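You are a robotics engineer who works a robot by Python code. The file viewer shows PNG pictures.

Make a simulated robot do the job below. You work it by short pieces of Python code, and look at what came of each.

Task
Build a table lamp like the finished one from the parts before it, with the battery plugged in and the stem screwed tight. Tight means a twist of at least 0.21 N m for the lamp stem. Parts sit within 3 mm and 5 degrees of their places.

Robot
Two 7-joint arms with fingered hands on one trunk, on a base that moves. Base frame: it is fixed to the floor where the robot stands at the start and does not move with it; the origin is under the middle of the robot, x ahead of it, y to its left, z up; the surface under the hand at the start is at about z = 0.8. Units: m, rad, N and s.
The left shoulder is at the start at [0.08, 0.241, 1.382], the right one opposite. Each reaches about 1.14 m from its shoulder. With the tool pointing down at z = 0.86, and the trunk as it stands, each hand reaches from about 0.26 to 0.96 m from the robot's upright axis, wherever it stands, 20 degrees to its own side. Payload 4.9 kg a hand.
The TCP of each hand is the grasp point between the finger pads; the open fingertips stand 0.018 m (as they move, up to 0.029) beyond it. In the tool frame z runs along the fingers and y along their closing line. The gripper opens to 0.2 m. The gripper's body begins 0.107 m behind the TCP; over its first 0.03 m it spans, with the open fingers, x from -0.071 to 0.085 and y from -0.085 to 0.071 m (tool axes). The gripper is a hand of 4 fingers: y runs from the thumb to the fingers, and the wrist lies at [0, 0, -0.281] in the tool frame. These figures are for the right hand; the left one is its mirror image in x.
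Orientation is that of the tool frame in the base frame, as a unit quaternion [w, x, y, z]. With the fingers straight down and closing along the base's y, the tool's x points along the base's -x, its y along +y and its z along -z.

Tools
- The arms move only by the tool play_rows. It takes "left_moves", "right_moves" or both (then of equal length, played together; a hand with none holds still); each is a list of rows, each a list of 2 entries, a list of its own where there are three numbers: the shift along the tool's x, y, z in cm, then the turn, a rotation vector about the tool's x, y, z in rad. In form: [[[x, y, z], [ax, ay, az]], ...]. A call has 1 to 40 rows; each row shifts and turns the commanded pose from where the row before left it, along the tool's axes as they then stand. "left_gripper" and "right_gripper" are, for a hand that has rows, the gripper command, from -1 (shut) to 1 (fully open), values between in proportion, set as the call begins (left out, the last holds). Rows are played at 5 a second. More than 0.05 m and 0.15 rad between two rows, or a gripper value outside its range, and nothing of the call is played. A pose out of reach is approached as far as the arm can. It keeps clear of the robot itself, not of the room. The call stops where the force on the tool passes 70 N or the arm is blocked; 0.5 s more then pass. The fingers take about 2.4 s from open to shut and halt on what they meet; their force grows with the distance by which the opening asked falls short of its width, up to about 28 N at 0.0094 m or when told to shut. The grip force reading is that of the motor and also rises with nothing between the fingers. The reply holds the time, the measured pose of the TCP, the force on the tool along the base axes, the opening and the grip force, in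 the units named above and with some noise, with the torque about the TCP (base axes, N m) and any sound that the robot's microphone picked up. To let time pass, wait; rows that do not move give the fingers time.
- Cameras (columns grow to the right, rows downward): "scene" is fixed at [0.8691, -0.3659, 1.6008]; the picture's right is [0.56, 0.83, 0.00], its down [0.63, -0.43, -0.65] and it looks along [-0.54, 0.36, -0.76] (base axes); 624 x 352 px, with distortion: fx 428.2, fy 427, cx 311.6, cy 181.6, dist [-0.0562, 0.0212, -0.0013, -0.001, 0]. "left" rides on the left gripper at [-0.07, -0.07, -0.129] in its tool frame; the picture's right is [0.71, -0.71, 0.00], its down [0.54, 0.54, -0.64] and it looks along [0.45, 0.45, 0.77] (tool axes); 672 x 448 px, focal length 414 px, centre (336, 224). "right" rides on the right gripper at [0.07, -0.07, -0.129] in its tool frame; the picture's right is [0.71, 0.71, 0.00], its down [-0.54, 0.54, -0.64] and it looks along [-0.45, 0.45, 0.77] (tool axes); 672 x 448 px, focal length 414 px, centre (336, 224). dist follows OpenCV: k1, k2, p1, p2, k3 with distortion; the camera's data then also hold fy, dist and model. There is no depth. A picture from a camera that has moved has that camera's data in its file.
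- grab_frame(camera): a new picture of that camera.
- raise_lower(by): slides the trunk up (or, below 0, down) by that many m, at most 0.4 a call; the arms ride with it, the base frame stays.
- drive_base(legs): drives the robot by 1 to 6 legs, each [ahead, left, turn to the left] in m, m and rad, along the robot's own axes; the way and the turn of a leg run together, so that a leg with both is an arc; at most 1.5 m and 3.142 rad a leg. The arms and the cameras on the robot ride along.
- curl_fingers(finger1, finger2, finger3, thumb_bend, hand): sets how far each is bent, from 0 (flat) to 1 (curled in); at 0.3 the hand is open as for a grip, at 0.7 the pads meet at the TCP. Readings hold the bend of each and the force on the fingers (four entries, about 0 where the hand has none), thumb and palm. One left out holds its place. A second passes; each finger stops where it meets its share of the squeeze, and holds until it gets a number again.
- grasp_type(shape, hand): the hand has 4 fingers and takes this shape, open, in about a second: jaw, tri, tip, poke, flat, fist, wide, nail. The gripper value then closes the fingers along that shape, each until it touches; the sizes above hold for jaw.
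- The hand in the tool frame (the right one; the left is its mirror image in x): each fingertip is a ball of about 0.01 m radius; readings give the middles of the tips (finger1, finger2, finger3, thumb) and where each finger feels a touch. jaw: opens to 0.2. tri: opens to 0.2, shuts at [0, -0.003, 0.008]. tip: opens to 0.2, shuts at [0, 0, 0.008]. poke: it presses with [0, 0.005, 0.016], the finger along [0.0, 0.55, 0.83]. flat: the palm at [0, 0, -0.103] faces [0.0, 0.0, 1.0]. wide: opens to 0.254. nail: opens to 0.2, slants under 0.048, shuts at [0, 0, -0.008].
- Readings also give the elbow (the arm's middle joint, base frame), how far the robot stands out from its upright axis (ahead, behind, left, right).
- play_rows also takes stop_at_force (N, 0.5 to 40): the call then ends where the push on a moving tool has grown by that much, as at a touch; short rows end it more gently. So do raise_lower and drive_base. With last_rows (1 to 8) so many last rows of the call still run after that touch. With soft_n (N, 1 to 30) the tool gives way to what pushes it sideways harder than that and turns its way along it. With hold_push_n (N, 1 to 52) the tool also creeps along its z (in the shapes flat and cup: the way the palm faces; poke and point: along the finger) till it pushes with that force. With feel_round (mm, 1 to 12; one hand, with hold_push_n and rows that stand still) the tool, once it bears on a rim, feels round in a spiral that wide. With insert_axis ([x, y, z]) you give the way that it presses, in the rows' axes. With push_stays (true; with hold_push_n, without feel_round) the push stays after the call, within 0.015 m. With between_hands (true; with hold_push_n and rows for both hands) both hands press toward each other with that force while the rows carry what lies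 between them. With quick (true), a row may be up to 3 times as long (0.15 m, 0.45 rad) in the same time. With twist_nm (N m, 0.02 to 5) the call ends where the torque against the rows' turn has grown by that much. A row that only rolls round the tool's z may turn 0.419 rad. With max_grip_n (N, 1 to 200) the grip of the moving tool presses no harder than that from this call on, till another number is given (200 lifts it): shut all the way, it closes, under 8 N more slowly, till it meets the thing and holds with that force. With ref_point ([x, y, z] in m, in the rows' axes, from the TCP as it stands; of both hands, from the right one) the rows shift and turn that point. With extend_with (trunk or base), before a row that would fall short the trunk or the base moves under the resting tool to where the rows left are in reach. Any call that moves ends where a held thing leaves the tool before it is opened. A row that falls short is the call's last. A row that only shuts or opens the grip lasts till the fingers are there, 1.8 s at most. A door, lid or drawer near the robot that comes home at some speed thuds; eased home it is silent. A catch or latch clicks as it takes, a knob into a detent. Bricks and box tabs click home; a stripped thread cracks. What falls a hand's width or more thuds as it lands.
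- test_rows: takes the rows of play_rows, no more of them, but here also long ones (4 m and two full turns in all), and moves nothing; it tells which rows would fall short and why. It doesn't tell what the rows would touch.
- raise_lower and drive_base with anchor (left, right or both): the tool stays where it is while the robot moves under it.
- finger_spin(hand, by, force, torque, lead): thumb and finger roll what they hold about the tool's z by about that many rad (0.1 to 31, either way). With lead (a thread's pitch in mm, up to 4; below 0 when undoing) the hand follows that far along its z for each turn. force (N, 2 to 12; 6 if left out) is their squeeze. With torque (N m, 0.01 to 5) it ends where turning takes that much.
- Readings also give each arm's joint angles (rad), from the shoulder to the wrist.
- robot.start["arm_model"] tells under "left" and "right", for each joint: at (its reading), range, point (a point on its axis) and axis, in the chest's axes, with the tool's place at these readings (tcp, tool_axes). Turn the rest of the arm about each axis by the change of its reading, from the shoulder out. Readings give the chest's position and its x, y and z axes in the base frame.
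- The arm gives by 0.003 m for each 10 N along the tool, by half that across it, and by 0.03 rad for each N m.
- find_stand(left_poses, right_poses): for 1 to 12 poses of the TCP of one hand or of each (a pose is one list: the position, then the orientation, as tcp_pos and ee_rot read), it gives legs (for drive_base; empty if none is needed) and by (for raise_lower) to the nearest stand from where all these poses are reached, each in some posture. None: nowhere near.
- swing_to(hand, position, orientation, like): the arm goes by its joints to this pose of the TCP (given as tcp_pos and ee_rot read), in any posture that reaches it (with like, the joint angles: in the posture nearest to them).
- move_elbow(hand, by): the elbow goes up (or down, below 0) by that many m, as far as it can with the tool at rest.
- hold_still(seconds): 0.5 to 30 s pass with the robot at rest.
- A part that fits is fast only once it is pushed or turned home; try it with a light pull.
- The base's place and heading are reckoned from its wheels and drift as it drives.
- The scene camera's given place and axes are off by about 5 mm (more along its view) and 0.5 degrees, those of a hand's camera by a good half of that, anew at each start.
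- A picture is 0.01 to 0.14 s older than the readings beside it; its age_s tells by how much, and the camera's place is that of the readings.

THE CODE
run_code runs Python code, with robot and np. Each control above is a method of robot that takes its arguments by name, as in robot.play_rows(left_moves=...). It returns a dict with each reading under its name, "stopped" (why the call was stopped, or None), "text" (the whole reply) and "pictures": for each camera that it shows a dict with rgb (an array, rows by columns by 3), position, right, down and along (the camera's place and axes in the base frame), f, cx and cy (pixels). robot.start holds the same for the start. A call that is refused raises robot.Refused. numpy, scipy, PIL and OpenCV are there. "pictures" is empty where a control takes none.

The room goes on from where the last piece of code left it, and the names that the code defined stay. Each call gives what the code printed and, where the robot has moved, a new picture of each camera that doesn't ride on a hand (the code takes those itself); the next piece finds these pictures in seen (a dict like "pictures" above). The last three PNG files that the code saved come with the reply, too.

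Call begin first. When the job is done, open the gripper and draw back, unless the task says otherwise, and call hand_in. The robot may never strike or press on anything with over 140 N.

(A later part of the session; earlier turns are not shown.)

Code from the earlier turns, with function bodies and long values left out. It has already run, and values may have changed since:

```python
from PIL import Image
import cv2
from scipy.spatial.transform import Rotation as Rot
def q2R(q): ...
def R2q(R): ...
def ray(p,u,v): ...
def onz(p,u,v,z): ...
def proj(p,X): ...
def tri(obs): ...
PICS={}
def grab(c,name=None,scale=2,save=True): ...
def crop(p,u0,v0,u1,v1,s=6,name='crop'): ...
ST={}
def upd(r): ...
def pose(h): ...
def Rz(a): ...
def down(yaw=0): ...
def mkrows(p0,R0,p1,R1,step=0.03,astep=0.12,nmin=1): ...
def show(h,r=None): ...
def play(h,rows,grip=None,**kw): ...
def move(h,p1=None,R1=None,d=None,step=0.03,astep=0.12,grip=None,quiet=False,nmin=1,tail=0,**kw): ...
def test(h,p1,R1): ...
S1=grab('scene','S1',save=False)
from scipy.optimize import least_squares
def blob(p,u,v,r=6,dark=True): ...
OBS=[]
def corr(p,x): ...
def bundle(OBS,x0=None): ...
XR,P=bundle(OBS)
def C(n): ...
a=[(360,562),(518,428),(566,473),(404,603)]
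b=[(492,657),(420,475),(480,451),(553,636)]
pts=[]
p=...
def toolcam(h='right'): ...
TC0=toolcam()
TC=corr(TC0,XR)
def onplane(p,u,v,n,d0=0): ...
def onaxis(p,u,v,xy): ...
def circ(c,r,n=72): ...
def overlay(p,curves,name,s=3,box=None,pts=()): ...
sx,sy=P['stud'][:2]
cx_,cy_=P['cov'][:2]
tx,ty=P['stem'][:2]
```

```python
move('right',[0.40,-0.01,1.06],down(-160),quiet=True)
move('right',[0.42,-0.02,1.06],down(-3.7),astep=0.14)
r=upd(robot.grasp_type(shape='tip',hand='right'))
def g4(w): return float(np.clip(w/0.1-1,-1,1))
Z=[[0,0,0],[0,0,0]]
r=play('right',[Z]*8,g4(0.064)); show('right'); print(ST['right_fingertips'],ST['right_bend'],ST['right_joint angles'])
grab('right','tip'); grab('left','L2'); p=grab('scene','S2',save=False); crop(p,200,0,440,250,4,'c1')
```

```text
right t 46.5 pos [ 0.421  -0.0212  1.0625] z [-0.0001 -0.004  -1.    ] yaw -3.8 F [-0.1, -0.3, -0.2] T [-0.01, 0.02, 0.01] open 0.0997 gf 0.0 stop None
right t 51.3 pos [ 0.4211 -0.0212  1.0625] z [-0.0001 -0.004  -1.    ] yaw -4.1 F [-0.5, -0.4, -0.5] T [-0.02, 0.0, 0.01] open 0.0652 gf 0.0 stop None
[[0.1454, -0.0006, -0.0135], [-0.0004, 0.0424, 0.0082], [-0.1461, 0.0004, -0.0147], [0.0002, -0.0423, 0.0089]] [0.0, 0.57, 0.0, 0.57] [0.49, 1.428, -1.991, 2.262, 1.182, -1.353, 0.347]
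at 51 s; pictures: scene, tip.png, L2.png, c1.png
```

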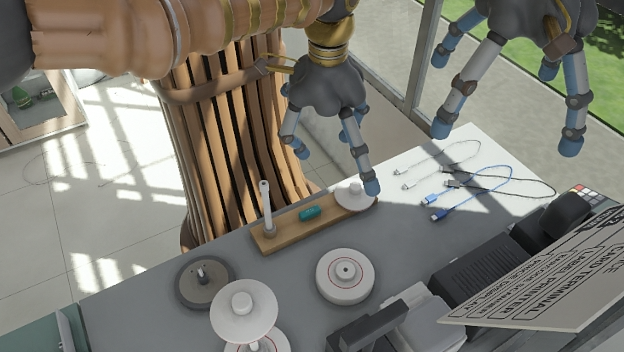

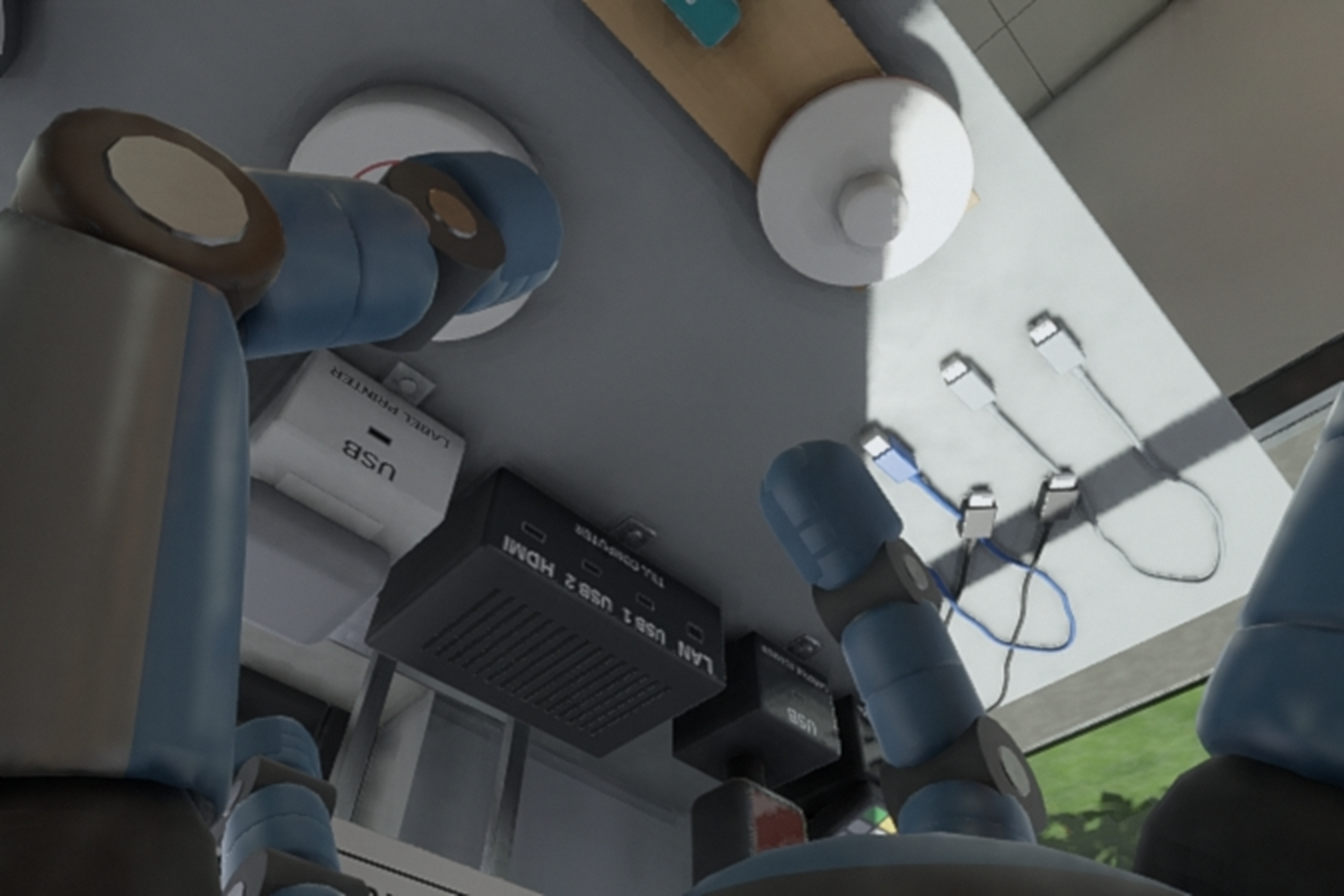

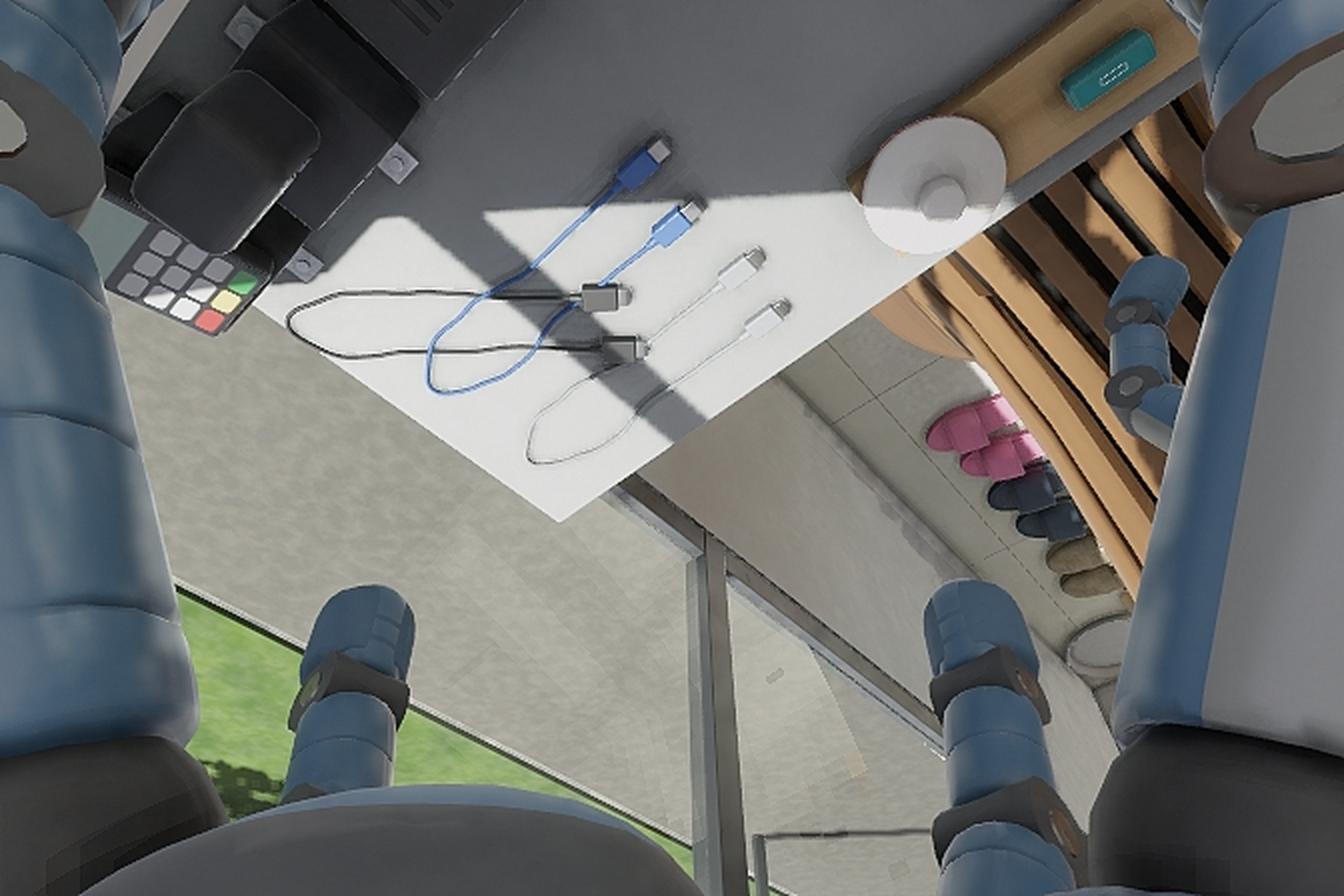

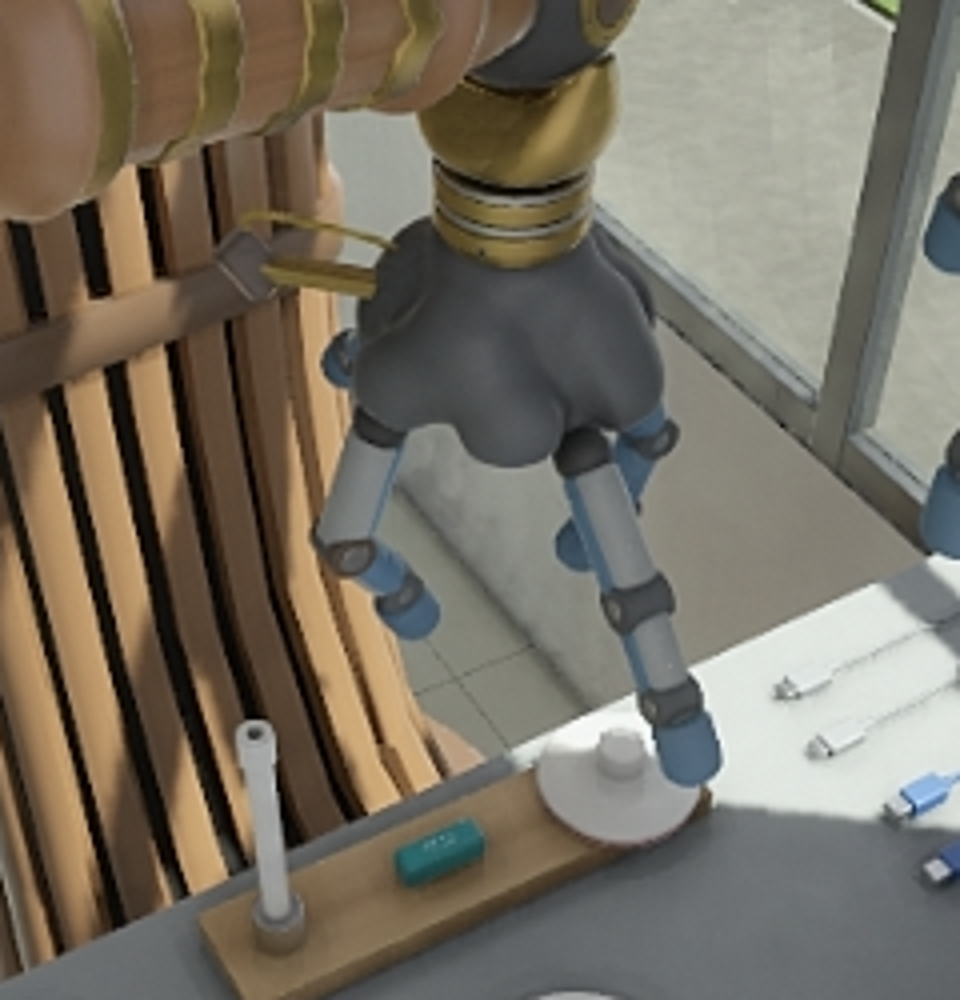

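```python
upd(robot.grasp_type(shape='jaw',hand='right'))
move('right',[0.38,-0.05,1.12],down(-3.7),grip=g4(0.08),quiet=True)
move('right',[0.38,-0.55,1.10],down(-3.7),step=0.04)
test('left',[0.40,-0.1375,1.10],down(0))
test('left',[0.40,-0.1375,1.10],down(-90))
test('left',[0.40,-0.1375,1.10],down(90))
print(ST['left_joint angles'])
```

```text
right t 56.5 pos [ 0.3794 -0.5511  1.0941] z [-0.0018  0.0081 -1.    ] yaw -3.4 F [-0.4, 0.0, -0.6] T [0.0, 0.01, 0.01] open 0.0796 gf 0.0 stop None
left hand would fall short: row 5, 6, 7, 8 (row 5: joint 6, 7 at its end (1 is at the shoulder); short by 0.05 m and 0.017 rad; another posture of the arm reaches the last pose; with extend_with the robot looks for a place from which the rows are in reach)
left fingertips at the last pose, as now bent (base frame): [[0.51, -0.136, 1.092], [0.4, -0.026, 1.092], [0.29, -0.136, 1.092], [0.4, -0.246, 1.092]]
every row is in reach
left fingertips at the last pose, as now bent (base frame): [[0.4, -0.246, 1.092], [0.51, -0.136, 1.092], [0.4, -0.026, 1.092], [0.29, -0.136, 1.092]]
left hand would fall short: row 2, 3, 4, 5, 6, 7, 8, 9, 10, 11 (row 2: joint 6, 7 at its end (1 is at the shoulder); short by 0.019 m and 0.087 rad; another posture of the arm reaches the last pose; with extend_with the robot looks for a place from which the rows are in reach)
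left fingertips at the last pose, as now bent (base frame): [[0.4, -0.026, 1.092], [0.29, -0.136, 1.092], [0.4, -0.246, 1.093], [0.51, -0.136, 1.093]]
[0.613, 1.143, -1.23, 1.916, 1.246, -2.012, 2.724]
at 57 s; pictures: scene
```

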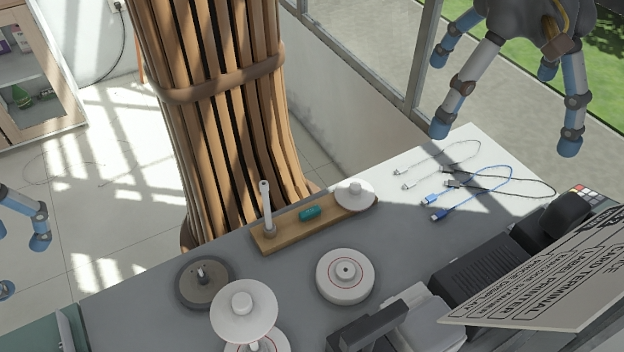

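```python
move('left',[0.55,0.05,1.20],down(-60),grip=0.3,quiet=True)
move('left',[0.41,-0.1375,1.06],down(-90),tail=3); print(ST['left_joint angles'],ST['left_elbow'])
grab('left','La')
move('left',[0.41,-0.1375,1.06],down(-179),tail=3); print(ST['left_joint angles'],ST['left_elbow'])
grab('left','Lb')
move('left',[0.41,-0.1375,1.06],down(-268),tail=3); print(ST['left_joint angles'],ST['left_elbow'])
grab('left','Lc')
```

```text
left t 62.1 pos [ 0.4079 -0.1374  1.0635] z [-0.0028 -0.0028 -1.    ] yaw -90.2 F [-0.2, 0.5, 0.3] T [0.01, 0.02, 0.0] open 0.1299 gf 0.0 stop None
[0.173, 1.189, -1.763, 2.012, 1.141, -1.564, 1.873] [0.4904, 0.2685, 1.3624]
left t 65.4 pos [ 0.4121 -0.1373  1.056 ] z [-0.0001  0.006  -1.    ] yaw -178.7 F [-0.1, -1.2, 0.2] T [-0.01, 0.04, -0.01] open 0.1299 gf 0.1 stop None
[0.117, 1.379, -1.902, 1.997, 1.25, -1.36, 0.398] [0.5179, 0.2544, 1.4415]
left t 68.7 pos [ 0.4102 -0.1352  1.0601] z [ 0.0014 -0.0014 -1.    ] yaw 91.6 F [-0.1, 1.1, 0.2] T [-0.02, 0.04, -0.02] open 0.1299 gf 0.1 stop None
[0.059, 1.532, -2.009, 2.009, 1.33, -1.194, -1.107] [0.5256, 0.232, 1.505]
at 69 s; pictures: scene, La.png, Lb.png, Lc.png
```

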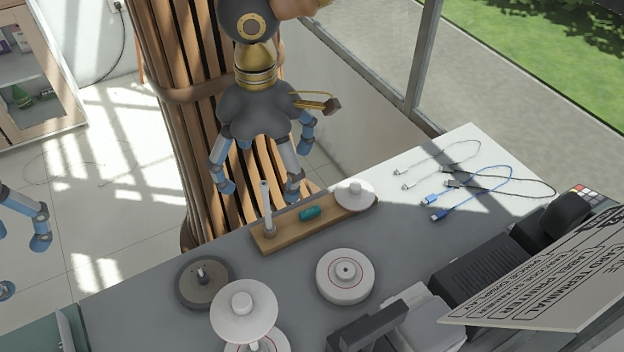

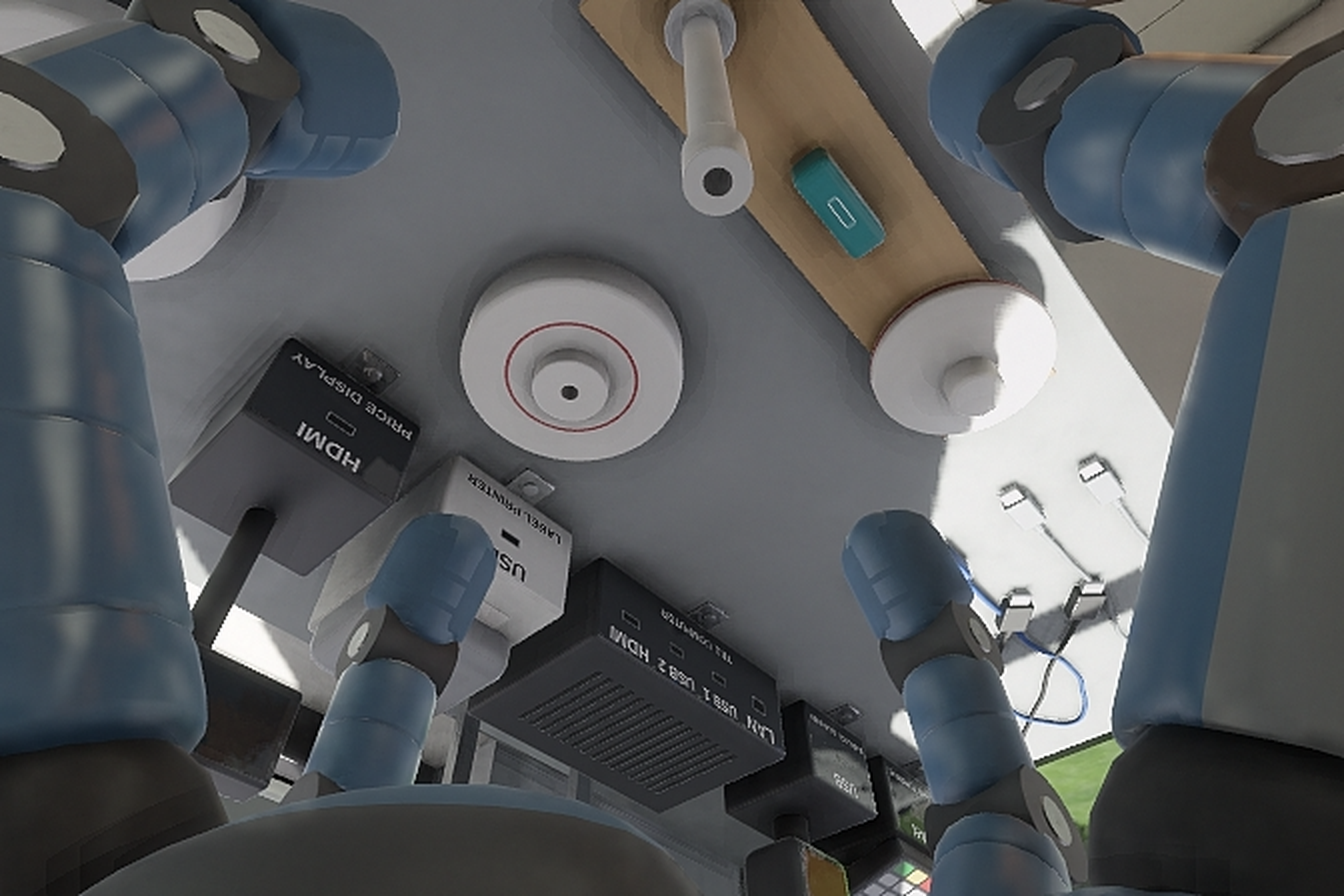

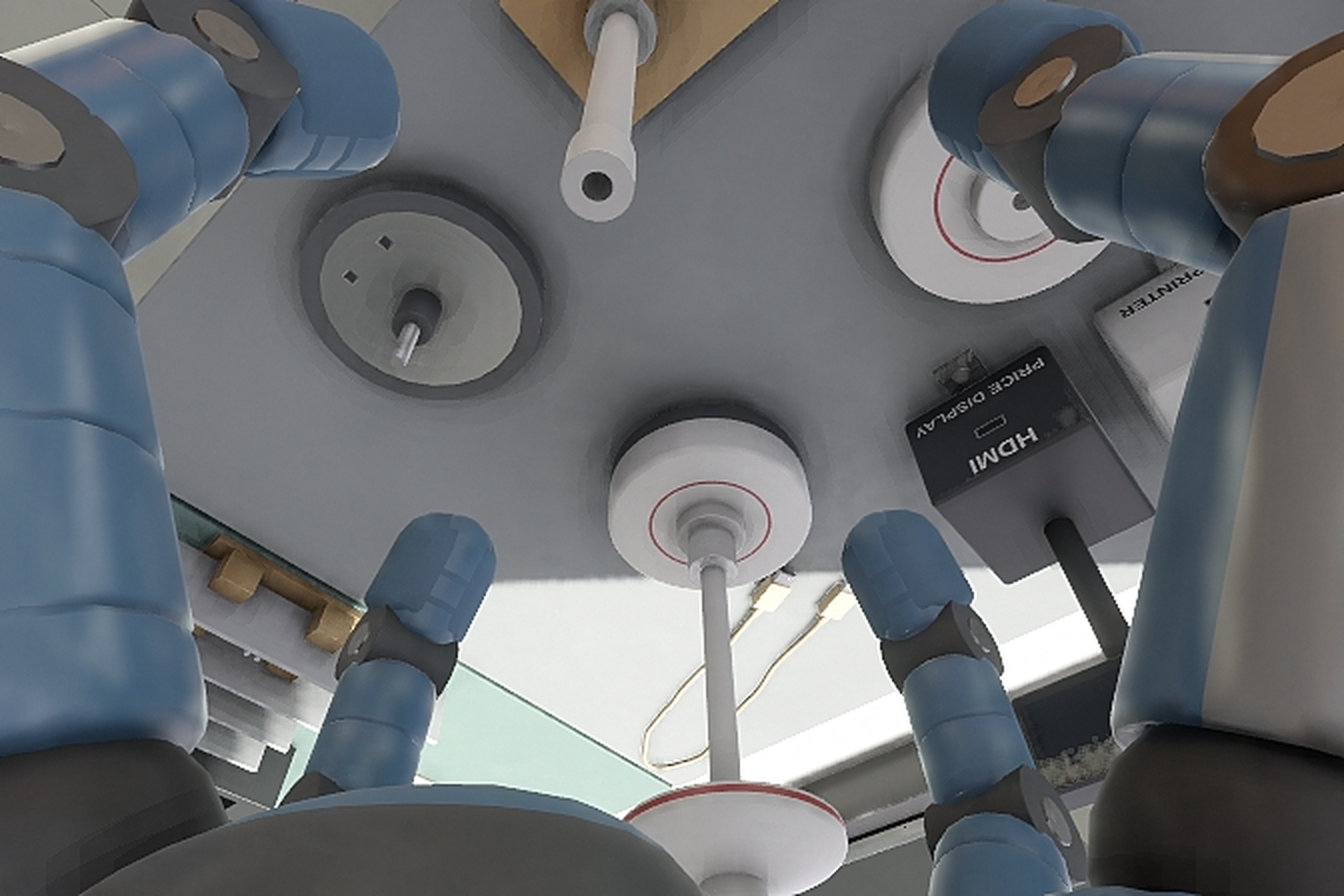

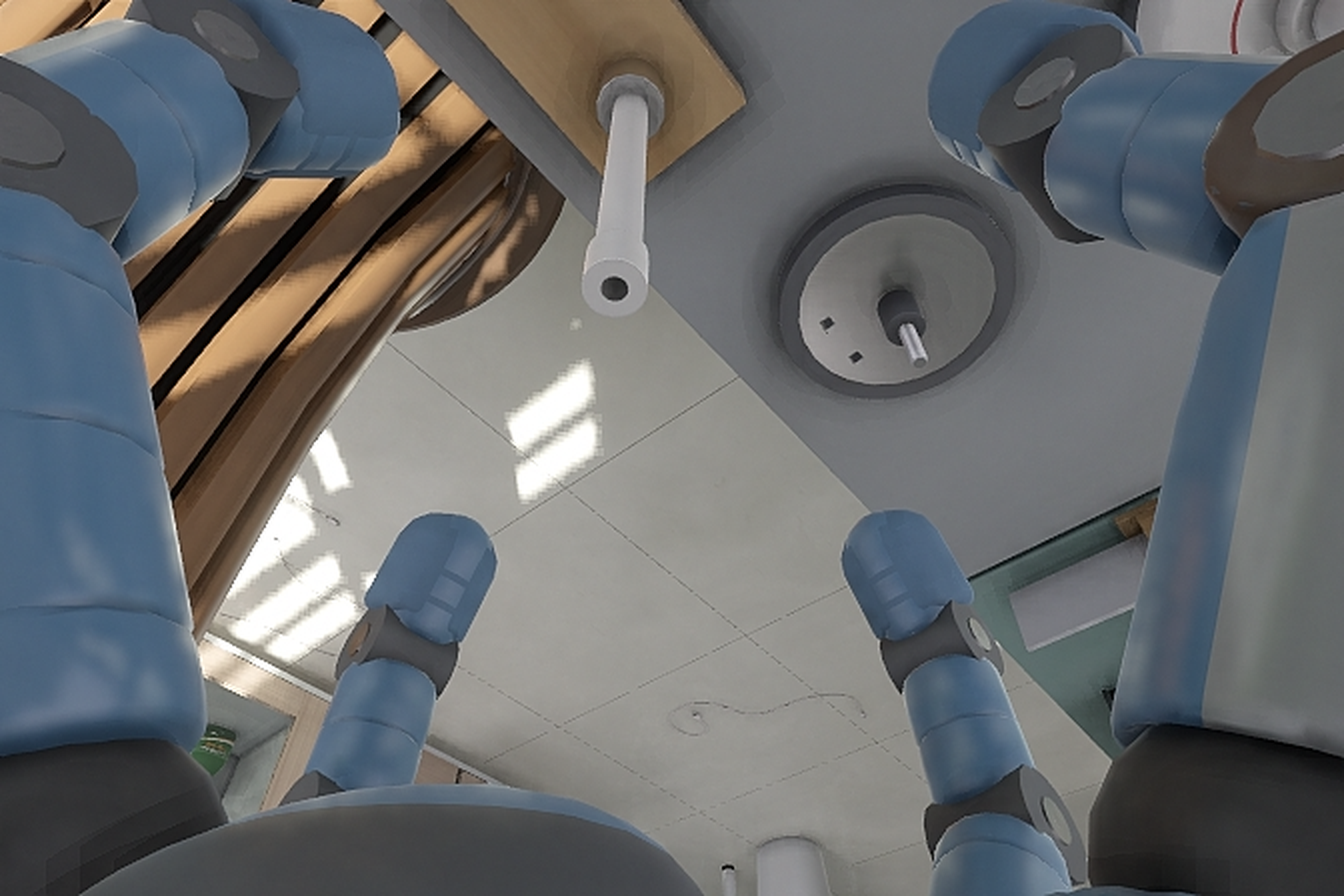

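```python
move('left',[0.392,-0.1375,1.02],down(-268),tail=3); grab('left','Ld')
O2L={
 'h1':dict(Lb=(350,276),Lc=(855,357)),
 'h2':dict(Lb=(385,242),Lc=(827,323)),
 'cov':dict(La=(569,392)),
 'stem':dict(La=(717,181),Lb=(597,185),Lc=(615,288)),
}
def blobobs(O2,rs):
    out=[]
    for k,d in O2.items():
        for n,(u,v) in d.items():
            u1,v1=blob(PICS[n],u/2,v/2,r=rs.get(k,6)); print(k,n,round(u1-u/2,1),round(v1-v/2,1),end=' | ')
            out.append((k,n,u1,v1))
    return out
O2L.pop('cov')
OL=blobobs(O2L,dict(stem=11))
XL,PL=bundle(OL)
print(onz(corr(PICS['La'],XL),569/2,392/2,0.84))
```

```text
left t 69.8 pos [ 0.3913 -0.1392  1.0196] z [ 0.0014 -0.0014 -1.    ] yaw 91.8 F [0.7, 0.0, -0.4] T [0.01, 0.0, -0.02] open 0.1299 gf 0.0 stop None
h1 Lb 0.7 0.4 | h1 Lc 0.6 0.1 | h2 Lb 0.6 0.3 | h2 Lc 0.2 0.4 | stem La 0.4 0.5 | stem Lb 0.1 0.7 | stem Lc -0.2 0.4 | 
mount [0.0009 0.0001 0.0001 0.0001 0.0032 0.002 ] sd [0.0008 0.003  0.003  0.0059 0.0045 0.0052] rms 0.09275745819507042
h1 [ 0.3775 -0.3233  0.8068] [0.0018 0.0075 0.0162]
h2 [ 0.3789 -0.2944  0.8075] [0.0017 0.0064 0.0161]
stem [ 0.3887 -0.138   0.9858] [0.0008 0.0004 0.0076]
[[ 0.0001 -0.0001 -0.      0.0002  0.0001  0.    ]
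 [ 0.0001  0.0002  0.0001 -0.0003  0.0002  0.0001]
 [-0.0001 -0.     -0.      0.     -0.0002  0.    ]]
[ 0.5565 -0.0634  0.84  ]
at 70 s; pictures: scene, Ld.png
```

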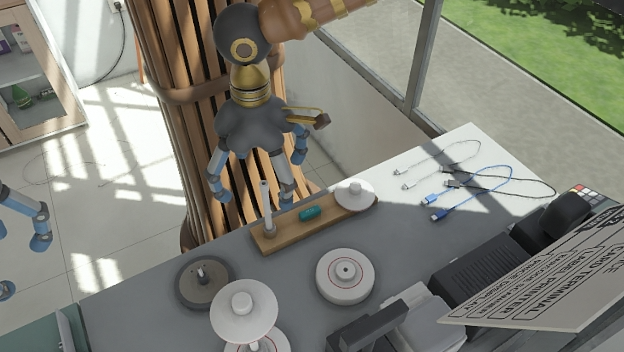

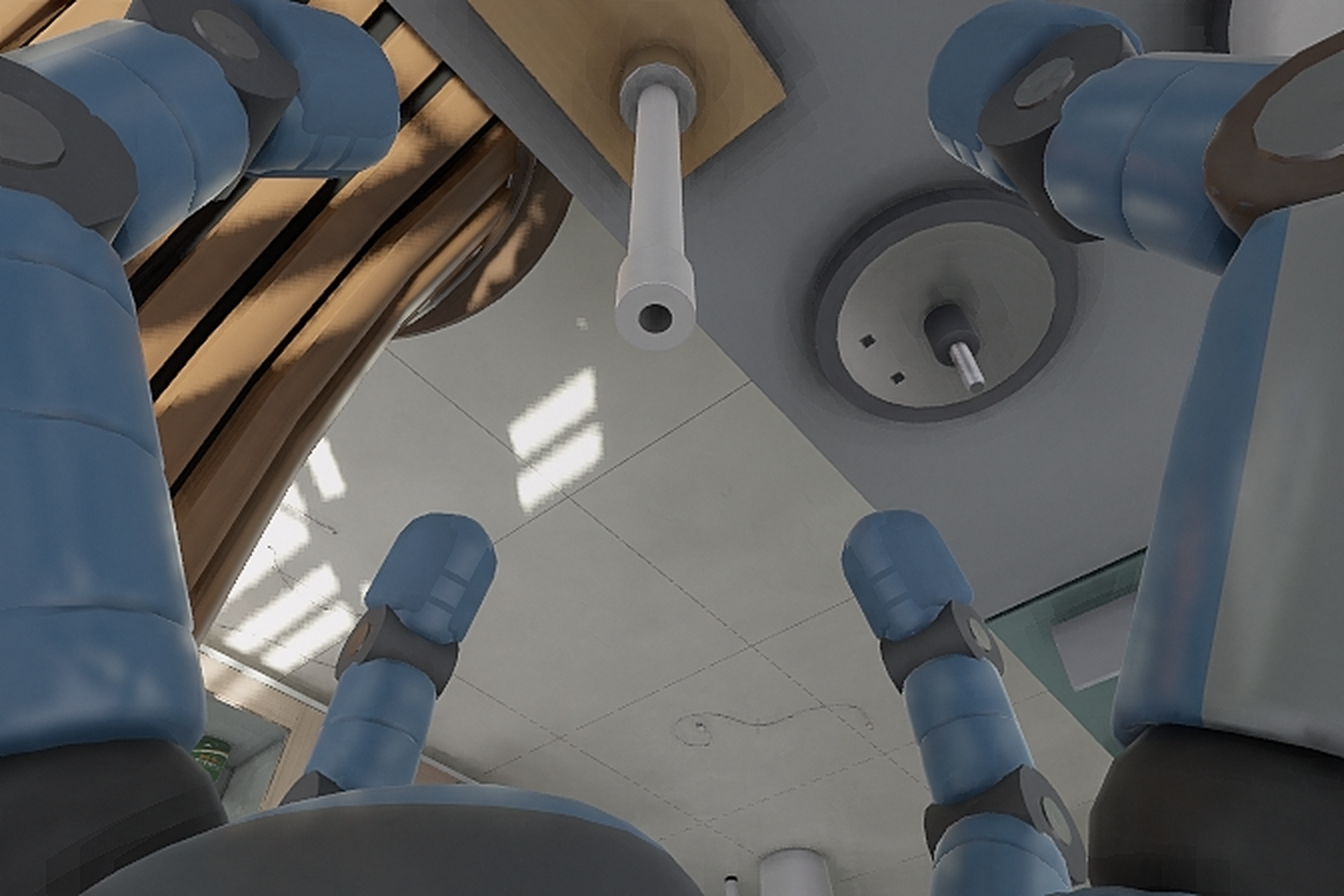

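```python
O2L={
 'h1':dict(Lb=(350,276),Lc=(855,357),Ld=(898,378)),
 'h2':dict(Lb=(385,242),Lc=(827,323),Ld=(868,341)),
 'cov':dict(La=(569,392)),
 'stem':dict(La=(717,181),Lb=(597,185),Lc=(615,288),Ld=(656,318)),
}
OL=blobobs(O2L,dict(stem=12))
OL+=[('stud','Lc',920/2,361/2),('stud','Ld',978/2,386/2),('tc1','Lc',746/2,104/2),('tc1','Ld',784/2,101/2),
     ('bat','La',841/2,213/2),('bat','A90',240+462/8,80+516/8),('bat','A160',290+486/8,85+555/8),('bat','R2',1033.5/2,549.5/2),('bat','B0',1131/2,708.5/2),('bat','L2',1114/2,74/2)]
OS=[('cov','S1',*blob(S1,345.5,269.5,4)),('h1','S1',165+265/10,235+362/10),('h2','S1',165+392/10,235+303/10),('stem','S1',150+569/5,160+117/5),('bat','S1',150+800/5,160+250/5)]
def camof(n): return 2 if n[0]=='S' else (1 if n[0]=='L' else 0)
def bundle3(OBS):
    keys=sorted({o[0] for o in OBS}); names=sorted({o[1] for o in OBS})
    X0=np.concatenate([tri([(PICS[n],u,v) for k,n,u,v in OBS if k==kk])[0] for kk in keys])
    nk=len(X0)
    def res(z,full=False):
        x=z[:18].reshape(3,6);X=z[18:18+nk].reshape(-1,3);E=z[18+nk:].reshape(-1,6)
        cams={n:corr(PICS[n],x[camof(n)]+E[i]) for i,n in enumerate(names)}
        r=np.concatenate([(proj(cams[n],X[keys.index(k)])[0]-[u,v])/(1.0 if k[:2]=='tc' else 0.4) for k,n,u,v in OBS])
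        if full: return r
        return np.concatenate([r,(x[:2,:3]/0.003).ravel(),(x[:2,3:]/0.005).ravel(),x[2,:3]/0.006,x[2,3:]/0.009,(E[:,:3]/0.0007).ravel(),(E[:,3:]/0.002).ravel()])
    s=least_squares(res,np.concatenate([np.zeros(18),X0,np.zeros(6*len(names))]),x_scale=1e-3)
    sd=np.sqrt(np.diag(np.linalg.inv(s.jac.T@s.jac)))
    print('\nmount\n',s.x[:18].reshape(3,6),'\nsd\n',sd[:18].reshape(3,6),'rms',np.sqrt((res(s.x,True)**2).mean()))
    P={k:s.x[18+3*i:21+3*i] for i,k in enumerate(keys)}
    for i,k in enumerate(keys): print(k,P[k],sd[18+3*i:21+3*i])
    for n,e in zip(names,s.x[18+nk:].reshape(-1,6)): print(n,e)
    return s.x[:18].reshape(3,6),P
XM,P=bundle3(OBS+OL+OS)
def C(n): return corr(PICS[n],XM[camof(n)])
```

```text
h1 Lb 0.7 0.4 | h1 Lc 0.6 0.1 | h1 Ld -0.1 -0.1 | h2 Lb 0.6 0.3 | h2 Lc 0.2 0.4 | h2 Ld -0.0 -0.1 | cov La 0.4 0.4 | stem La 0.4 0.5 | stem Lb 0.1 0.7 | stem Lc -0.2 0.4 | stem Ld -0.2 0.3 | 
mount
 [[-0.0012  0.0019  0.0039 -0.0019  0.0024 -0.0017]
 [ 0.0013  0.0021  0.0006 -0.001   0.0004  0.0073]
 [ 0.0054 -0.0064  0.0004  0.0005  0.0058 -0.0036]] 
sd
 [[0.0004 0.0014 0.0016 0.0017 0.0015 0.0016]
 [0.0005 0.0014 0.0017 0.0016 0.0015 0.0021]
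 [0.0038 0.0041 0.003  0.0048 0.0045 0.0033]] rms 0.4997999898638301
bat [ 0.398  -0.038   0.8394] [0.0004 0.0005 0.0022]
cov [ 0.5606 -0.0605  0.8383] [0.0006 0.0005 0.0023]
h1 [ 0.378  -0.3185  0.8161] [0.0003 0.0004 0.0023]
h2 [ 0.3796 -0.2905  0.816 ] [0.0003 0.0003 0.0023]
stem [ 0.3898 -0.1375  0.9906] [0.0003 0.0003 0.0021]
stud [ 0.4117 -0.3063  0.8682] [0.0003 0.0003 0.0022]
tc1 [ 0.4206 -0.175   0.8199] [0.0004 0.0005 0.0023]
tc2 [ 0.3524 -0.1695  0.8196] [0.0005 0.0007 0.0023]
A160 [ 0.0005  0.0006  0.0001 -0.0011  0.0009  0.0002]
A90 [-0.0002 -0.0005 -0.0001  0.0009 -0.0004  0.    ]
B0 [-0.0007 -0.0003  0.0009  0.0008 -0.0016 -0.0002]
B180 [-0.0002  0.0005  0.0004 -0.0006 -0.0001  0.0002]
B90 [-0.0005  0.0003 -0.0004 -0.0009 -0.0001  0.0014]
Bm90 [ 0.      0.0002 -0.0001 -0.0002 -0.0001 -0.0004]
L2 [-0.0001  0.0002  0.0002 -0.0012 -0.0008  0.0003]
La [-0.0003  0.0002 -0.     -0.0006  0.0004  0.0003]
Lb [ 0.0006  0.0002  0.     -0.0003  0.0004  0.0002]
Lc [-0.     -0.0006 -0.0001  0.001  -0.0002  0.0001]
Ld [-0.0001  0.0001 -0.      0.0009  0.0003  0.0002]
R0 [ 0.0003 -0.0002 -0.0002  0.0008  0.0014 -0.0003]
R1 [ 0.0002 -0.0001  0.0003 -0.0007 -0.0007 -0.001 ]
R2 [-0.     -0.0005 -0.0008  0.0006  0.0003 -0.0009]
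S1 [ 0.0001 -0.0001  0.      0.      0.0003 -0.0002]
T180 [ 0.0001  0.0005  0.0003 -0.0018 -0.0012 -0.0001]
Tm90 [ 0.0004 -0.0005 -0.0001  0.0019  0.0019  0.0009]
at 70 s; pictures: none, as the robot has not moved
```

```python
def fine(h,p1,R1,tol=0.0005,atol=0.005,n=4,quiet=False,**kw):
    for i in range(n):
        p,R=pose(h)
        if np.linalg.norm(p-p1)<tol and np.linalg.norm(Rot.from_matrix(R.T@R1).as_rotvec())<atol: break
        r=move(h,np.array(p1),R1,step=0.01,astep=0.05,tail=2,quiet=True,**kw)
        if r['stopped']: break
    if not quiet: show(h)
RL=down(-270)
play('left',[Z]*5,g4(0.05))
fine('left',[0.3895,-0.1377,1.02],RL)
move('left',[0.3895,-0.1377,0.989],RL,step=0.008,stop_at_force=4)
fine('left',[0.3895,-0.1377,0.989],RL)
print(ST['left_fingertips'])
grab('left','Le')
```

```text
left t 75.2 pos [ 0.3891 -0.1368  1.0202] z [-0.0014  0.0014 -1.    ] yaw 90.0 F [-0.4, -0.2, -0.7] T [0.0, 0.03, 0.03] open 0.0491 gf 0.1 stop None
left t 76.8 pos [ 0.391  -0.1397  0.9891] z [-0.0014  0.0014 -1.    ] yaw 90.0 F [-0.1, 0.0, -0.4] T [-0.01, -0.04, 0.02] open 0.0491 gf 0.0 stop None
left t 79.6 pos [ 0.389  -0.1382  0.9891] z [ 0.0056  0.0029 -1.    ] yaw 90.5 F [-0.1, -1.0, -0.7] T [-0.04, 0.02, -0.01] open 0.0491 gf 0.0 stop None
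[[-0.035, -0.0003, 0.0075], [-0.0008, 0.0349, 0.008], [0.0345, 0.0003, 0.0089], [-0.0001, -0.0349, 0.0078]]
at 80 s; pictures: scene, Le.png
```

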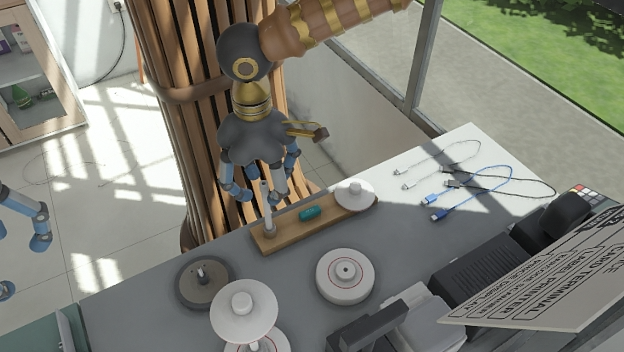

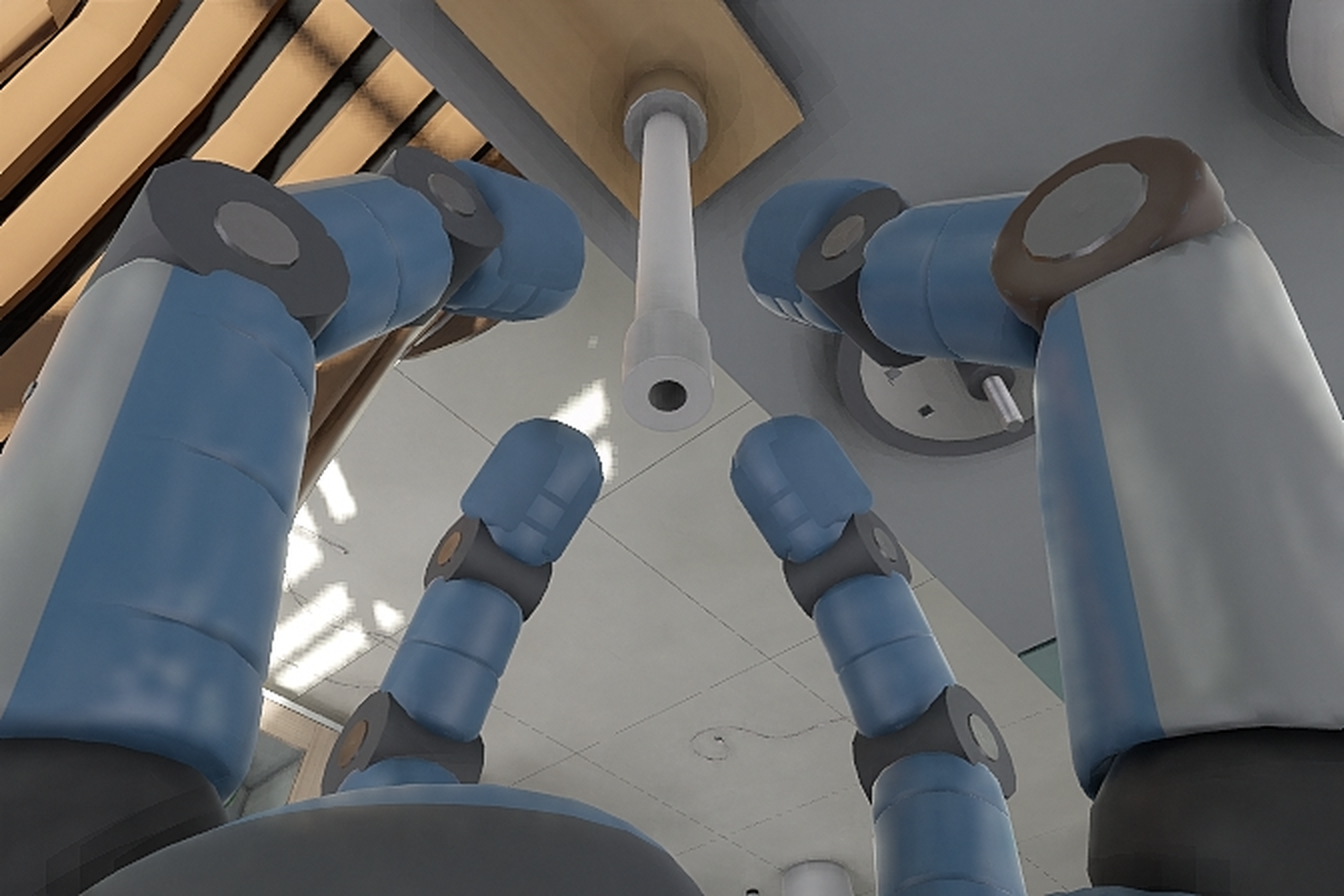

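```python
r=play('left',[Z]*8,-1,max_grip_n=18); show('left'); print(ST['left_fingertips'],ST['left_finger forces']); print(r['text'][-700:])
grab('left','Lf')
```

```text
left t 82.6 pos [ 0.3892 -0.1385  0.9886] z [ 0.0056  0.0029 -1.    ] yaw 90.5 F [0.5, -0.4, 0.4] T [0.0, -0.02, 0.02] open 0.0134 gf 18.0 stop None
[[-0.0164, 0.0012, 0.0078], [0.0002, 0.0142, 0.0066], [0.0148, 0.0004, 0.0075], [-0.0009, -0.0154, 0.0075]] [17.0, 15.3, 16.5, 0.0, 16.4, 0.0]
_opening: 0.0796
right_gripper_force: 0.0
right_shape: jaw
right_bend: [0.54, 0.54, 0.54, 0.54]
right_finger forces: [0.1, 0.0, 0.1, 0.0, 0.1, 0.1]
right_fingertips: [[0.0491, -0.0005, 0.008], [0.0001, 0.0492, 0.0082], [-0.0488, -0.0002, 0.0078], [-0.0006, -0.0497, 0.0077]]
right_joint angles: [1.614, 1.878, -2.236, 2.22, 1.419, -0.866, -0.955]
right_elbow: [0.0911, -0.6765, 1.6505]
left joints allow a turn about the tool's z of: [2.094, -4.887]
trunk travel left (down, up): [-0.558, 0.282]
robot x, y, heading: [0.0007, -0.0012, 0.002]
stands out: [0.604, 0.3, 0.315, 0.763]
chest position: [0.0064, -0.0046, 1.5398]
chest axes: [[1.0, 0.0, -0.0033], [0.0, 1.0, 0.0028], [0.0033, -0.0028, 1.0]]
at 83 s; pictures: scene, Lf.png
```

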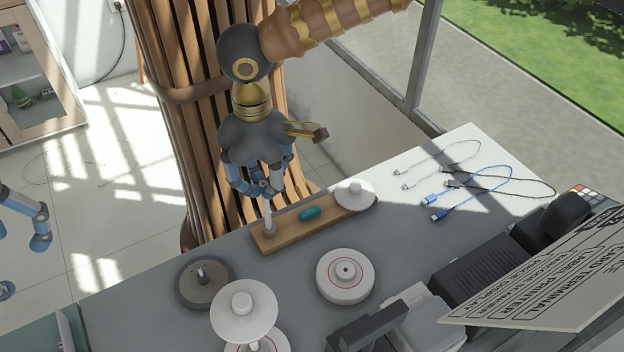

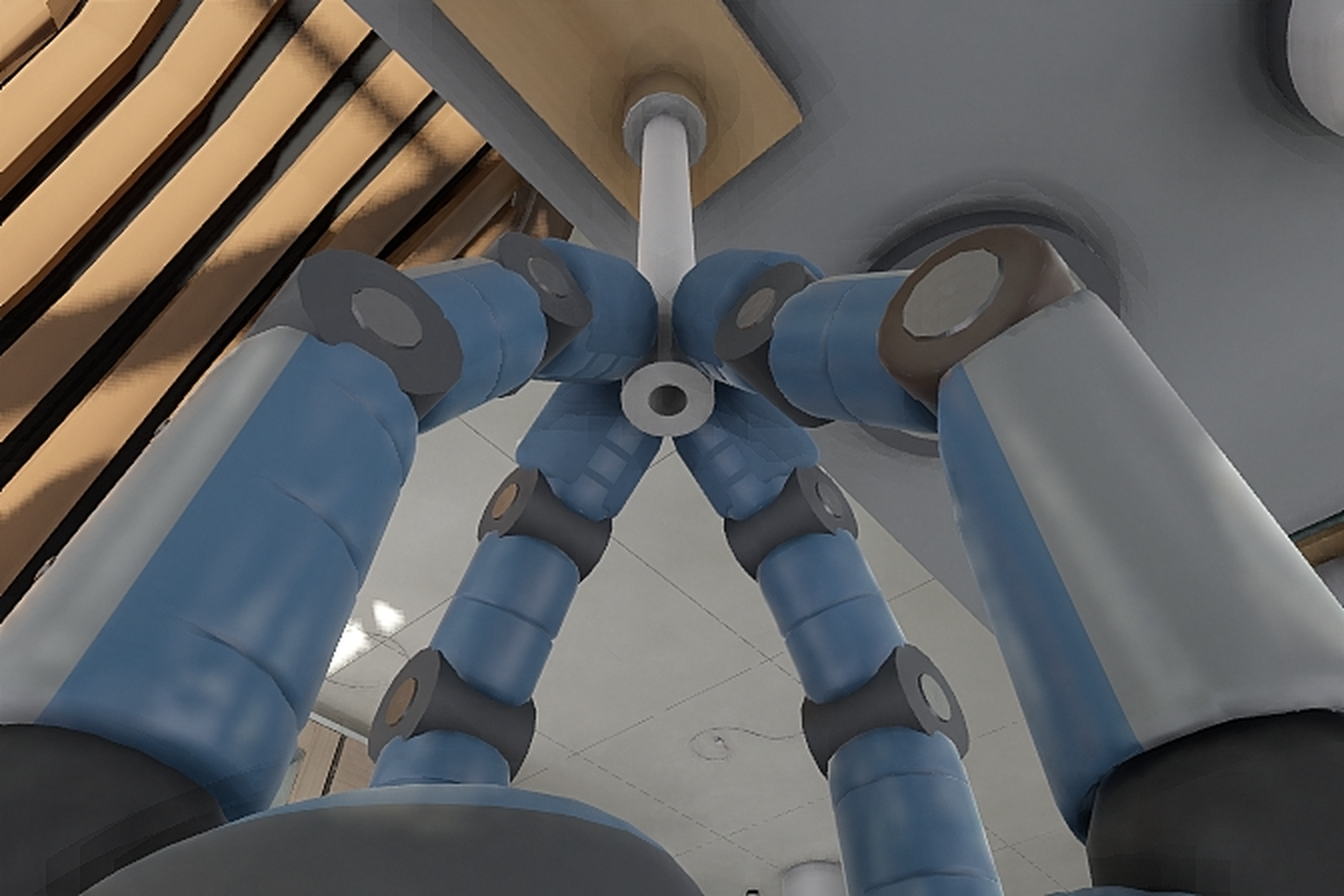

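```python
move('left',d=[0,0,0.015],step=0.004,stop_at_force=10)
move('left',d=[0,0,0.045],step=0.008,stop_at_force=10,tail=3)
print(ST['left_fingertips'],ST['left_finger forces'])
grab('left','Lg'); p=grab('scene','S3',save=False); crop(p,200,60,400,260,5,'c1')
```

```text
left t 83.8 pos [ 0.3891 -0.1382  1.0051] z [ 0.0071  0.0014 -1.    ] yaw 90.4 F [0.3, -0.2, -0.5] T [-0.01, 0.02, 0.01] open 0.0134 gf 18.5 stop None
left t 86.4 pos [ 0.3894 -0.1377  1.0477] z [ 0.0056  0.0028 -1.    ] yaw 90.3 F [-0.1, -0.2, -0.9] T [0.01, 0.03, -0.01] open 0.0137 gf 18.0 stop None
[[-0.0149, -0.001, 0.0079], [0.0002, 0.0142, 0.0066], [0.0148, 0.0004, 0.0075], [-0.0009, -0.0154, 0.0075]] [18.2, 14.5, 17.2, 0.1, 17.5, 0.1]
at 86 s; pictures: scene, Lg.png, c1.png
```

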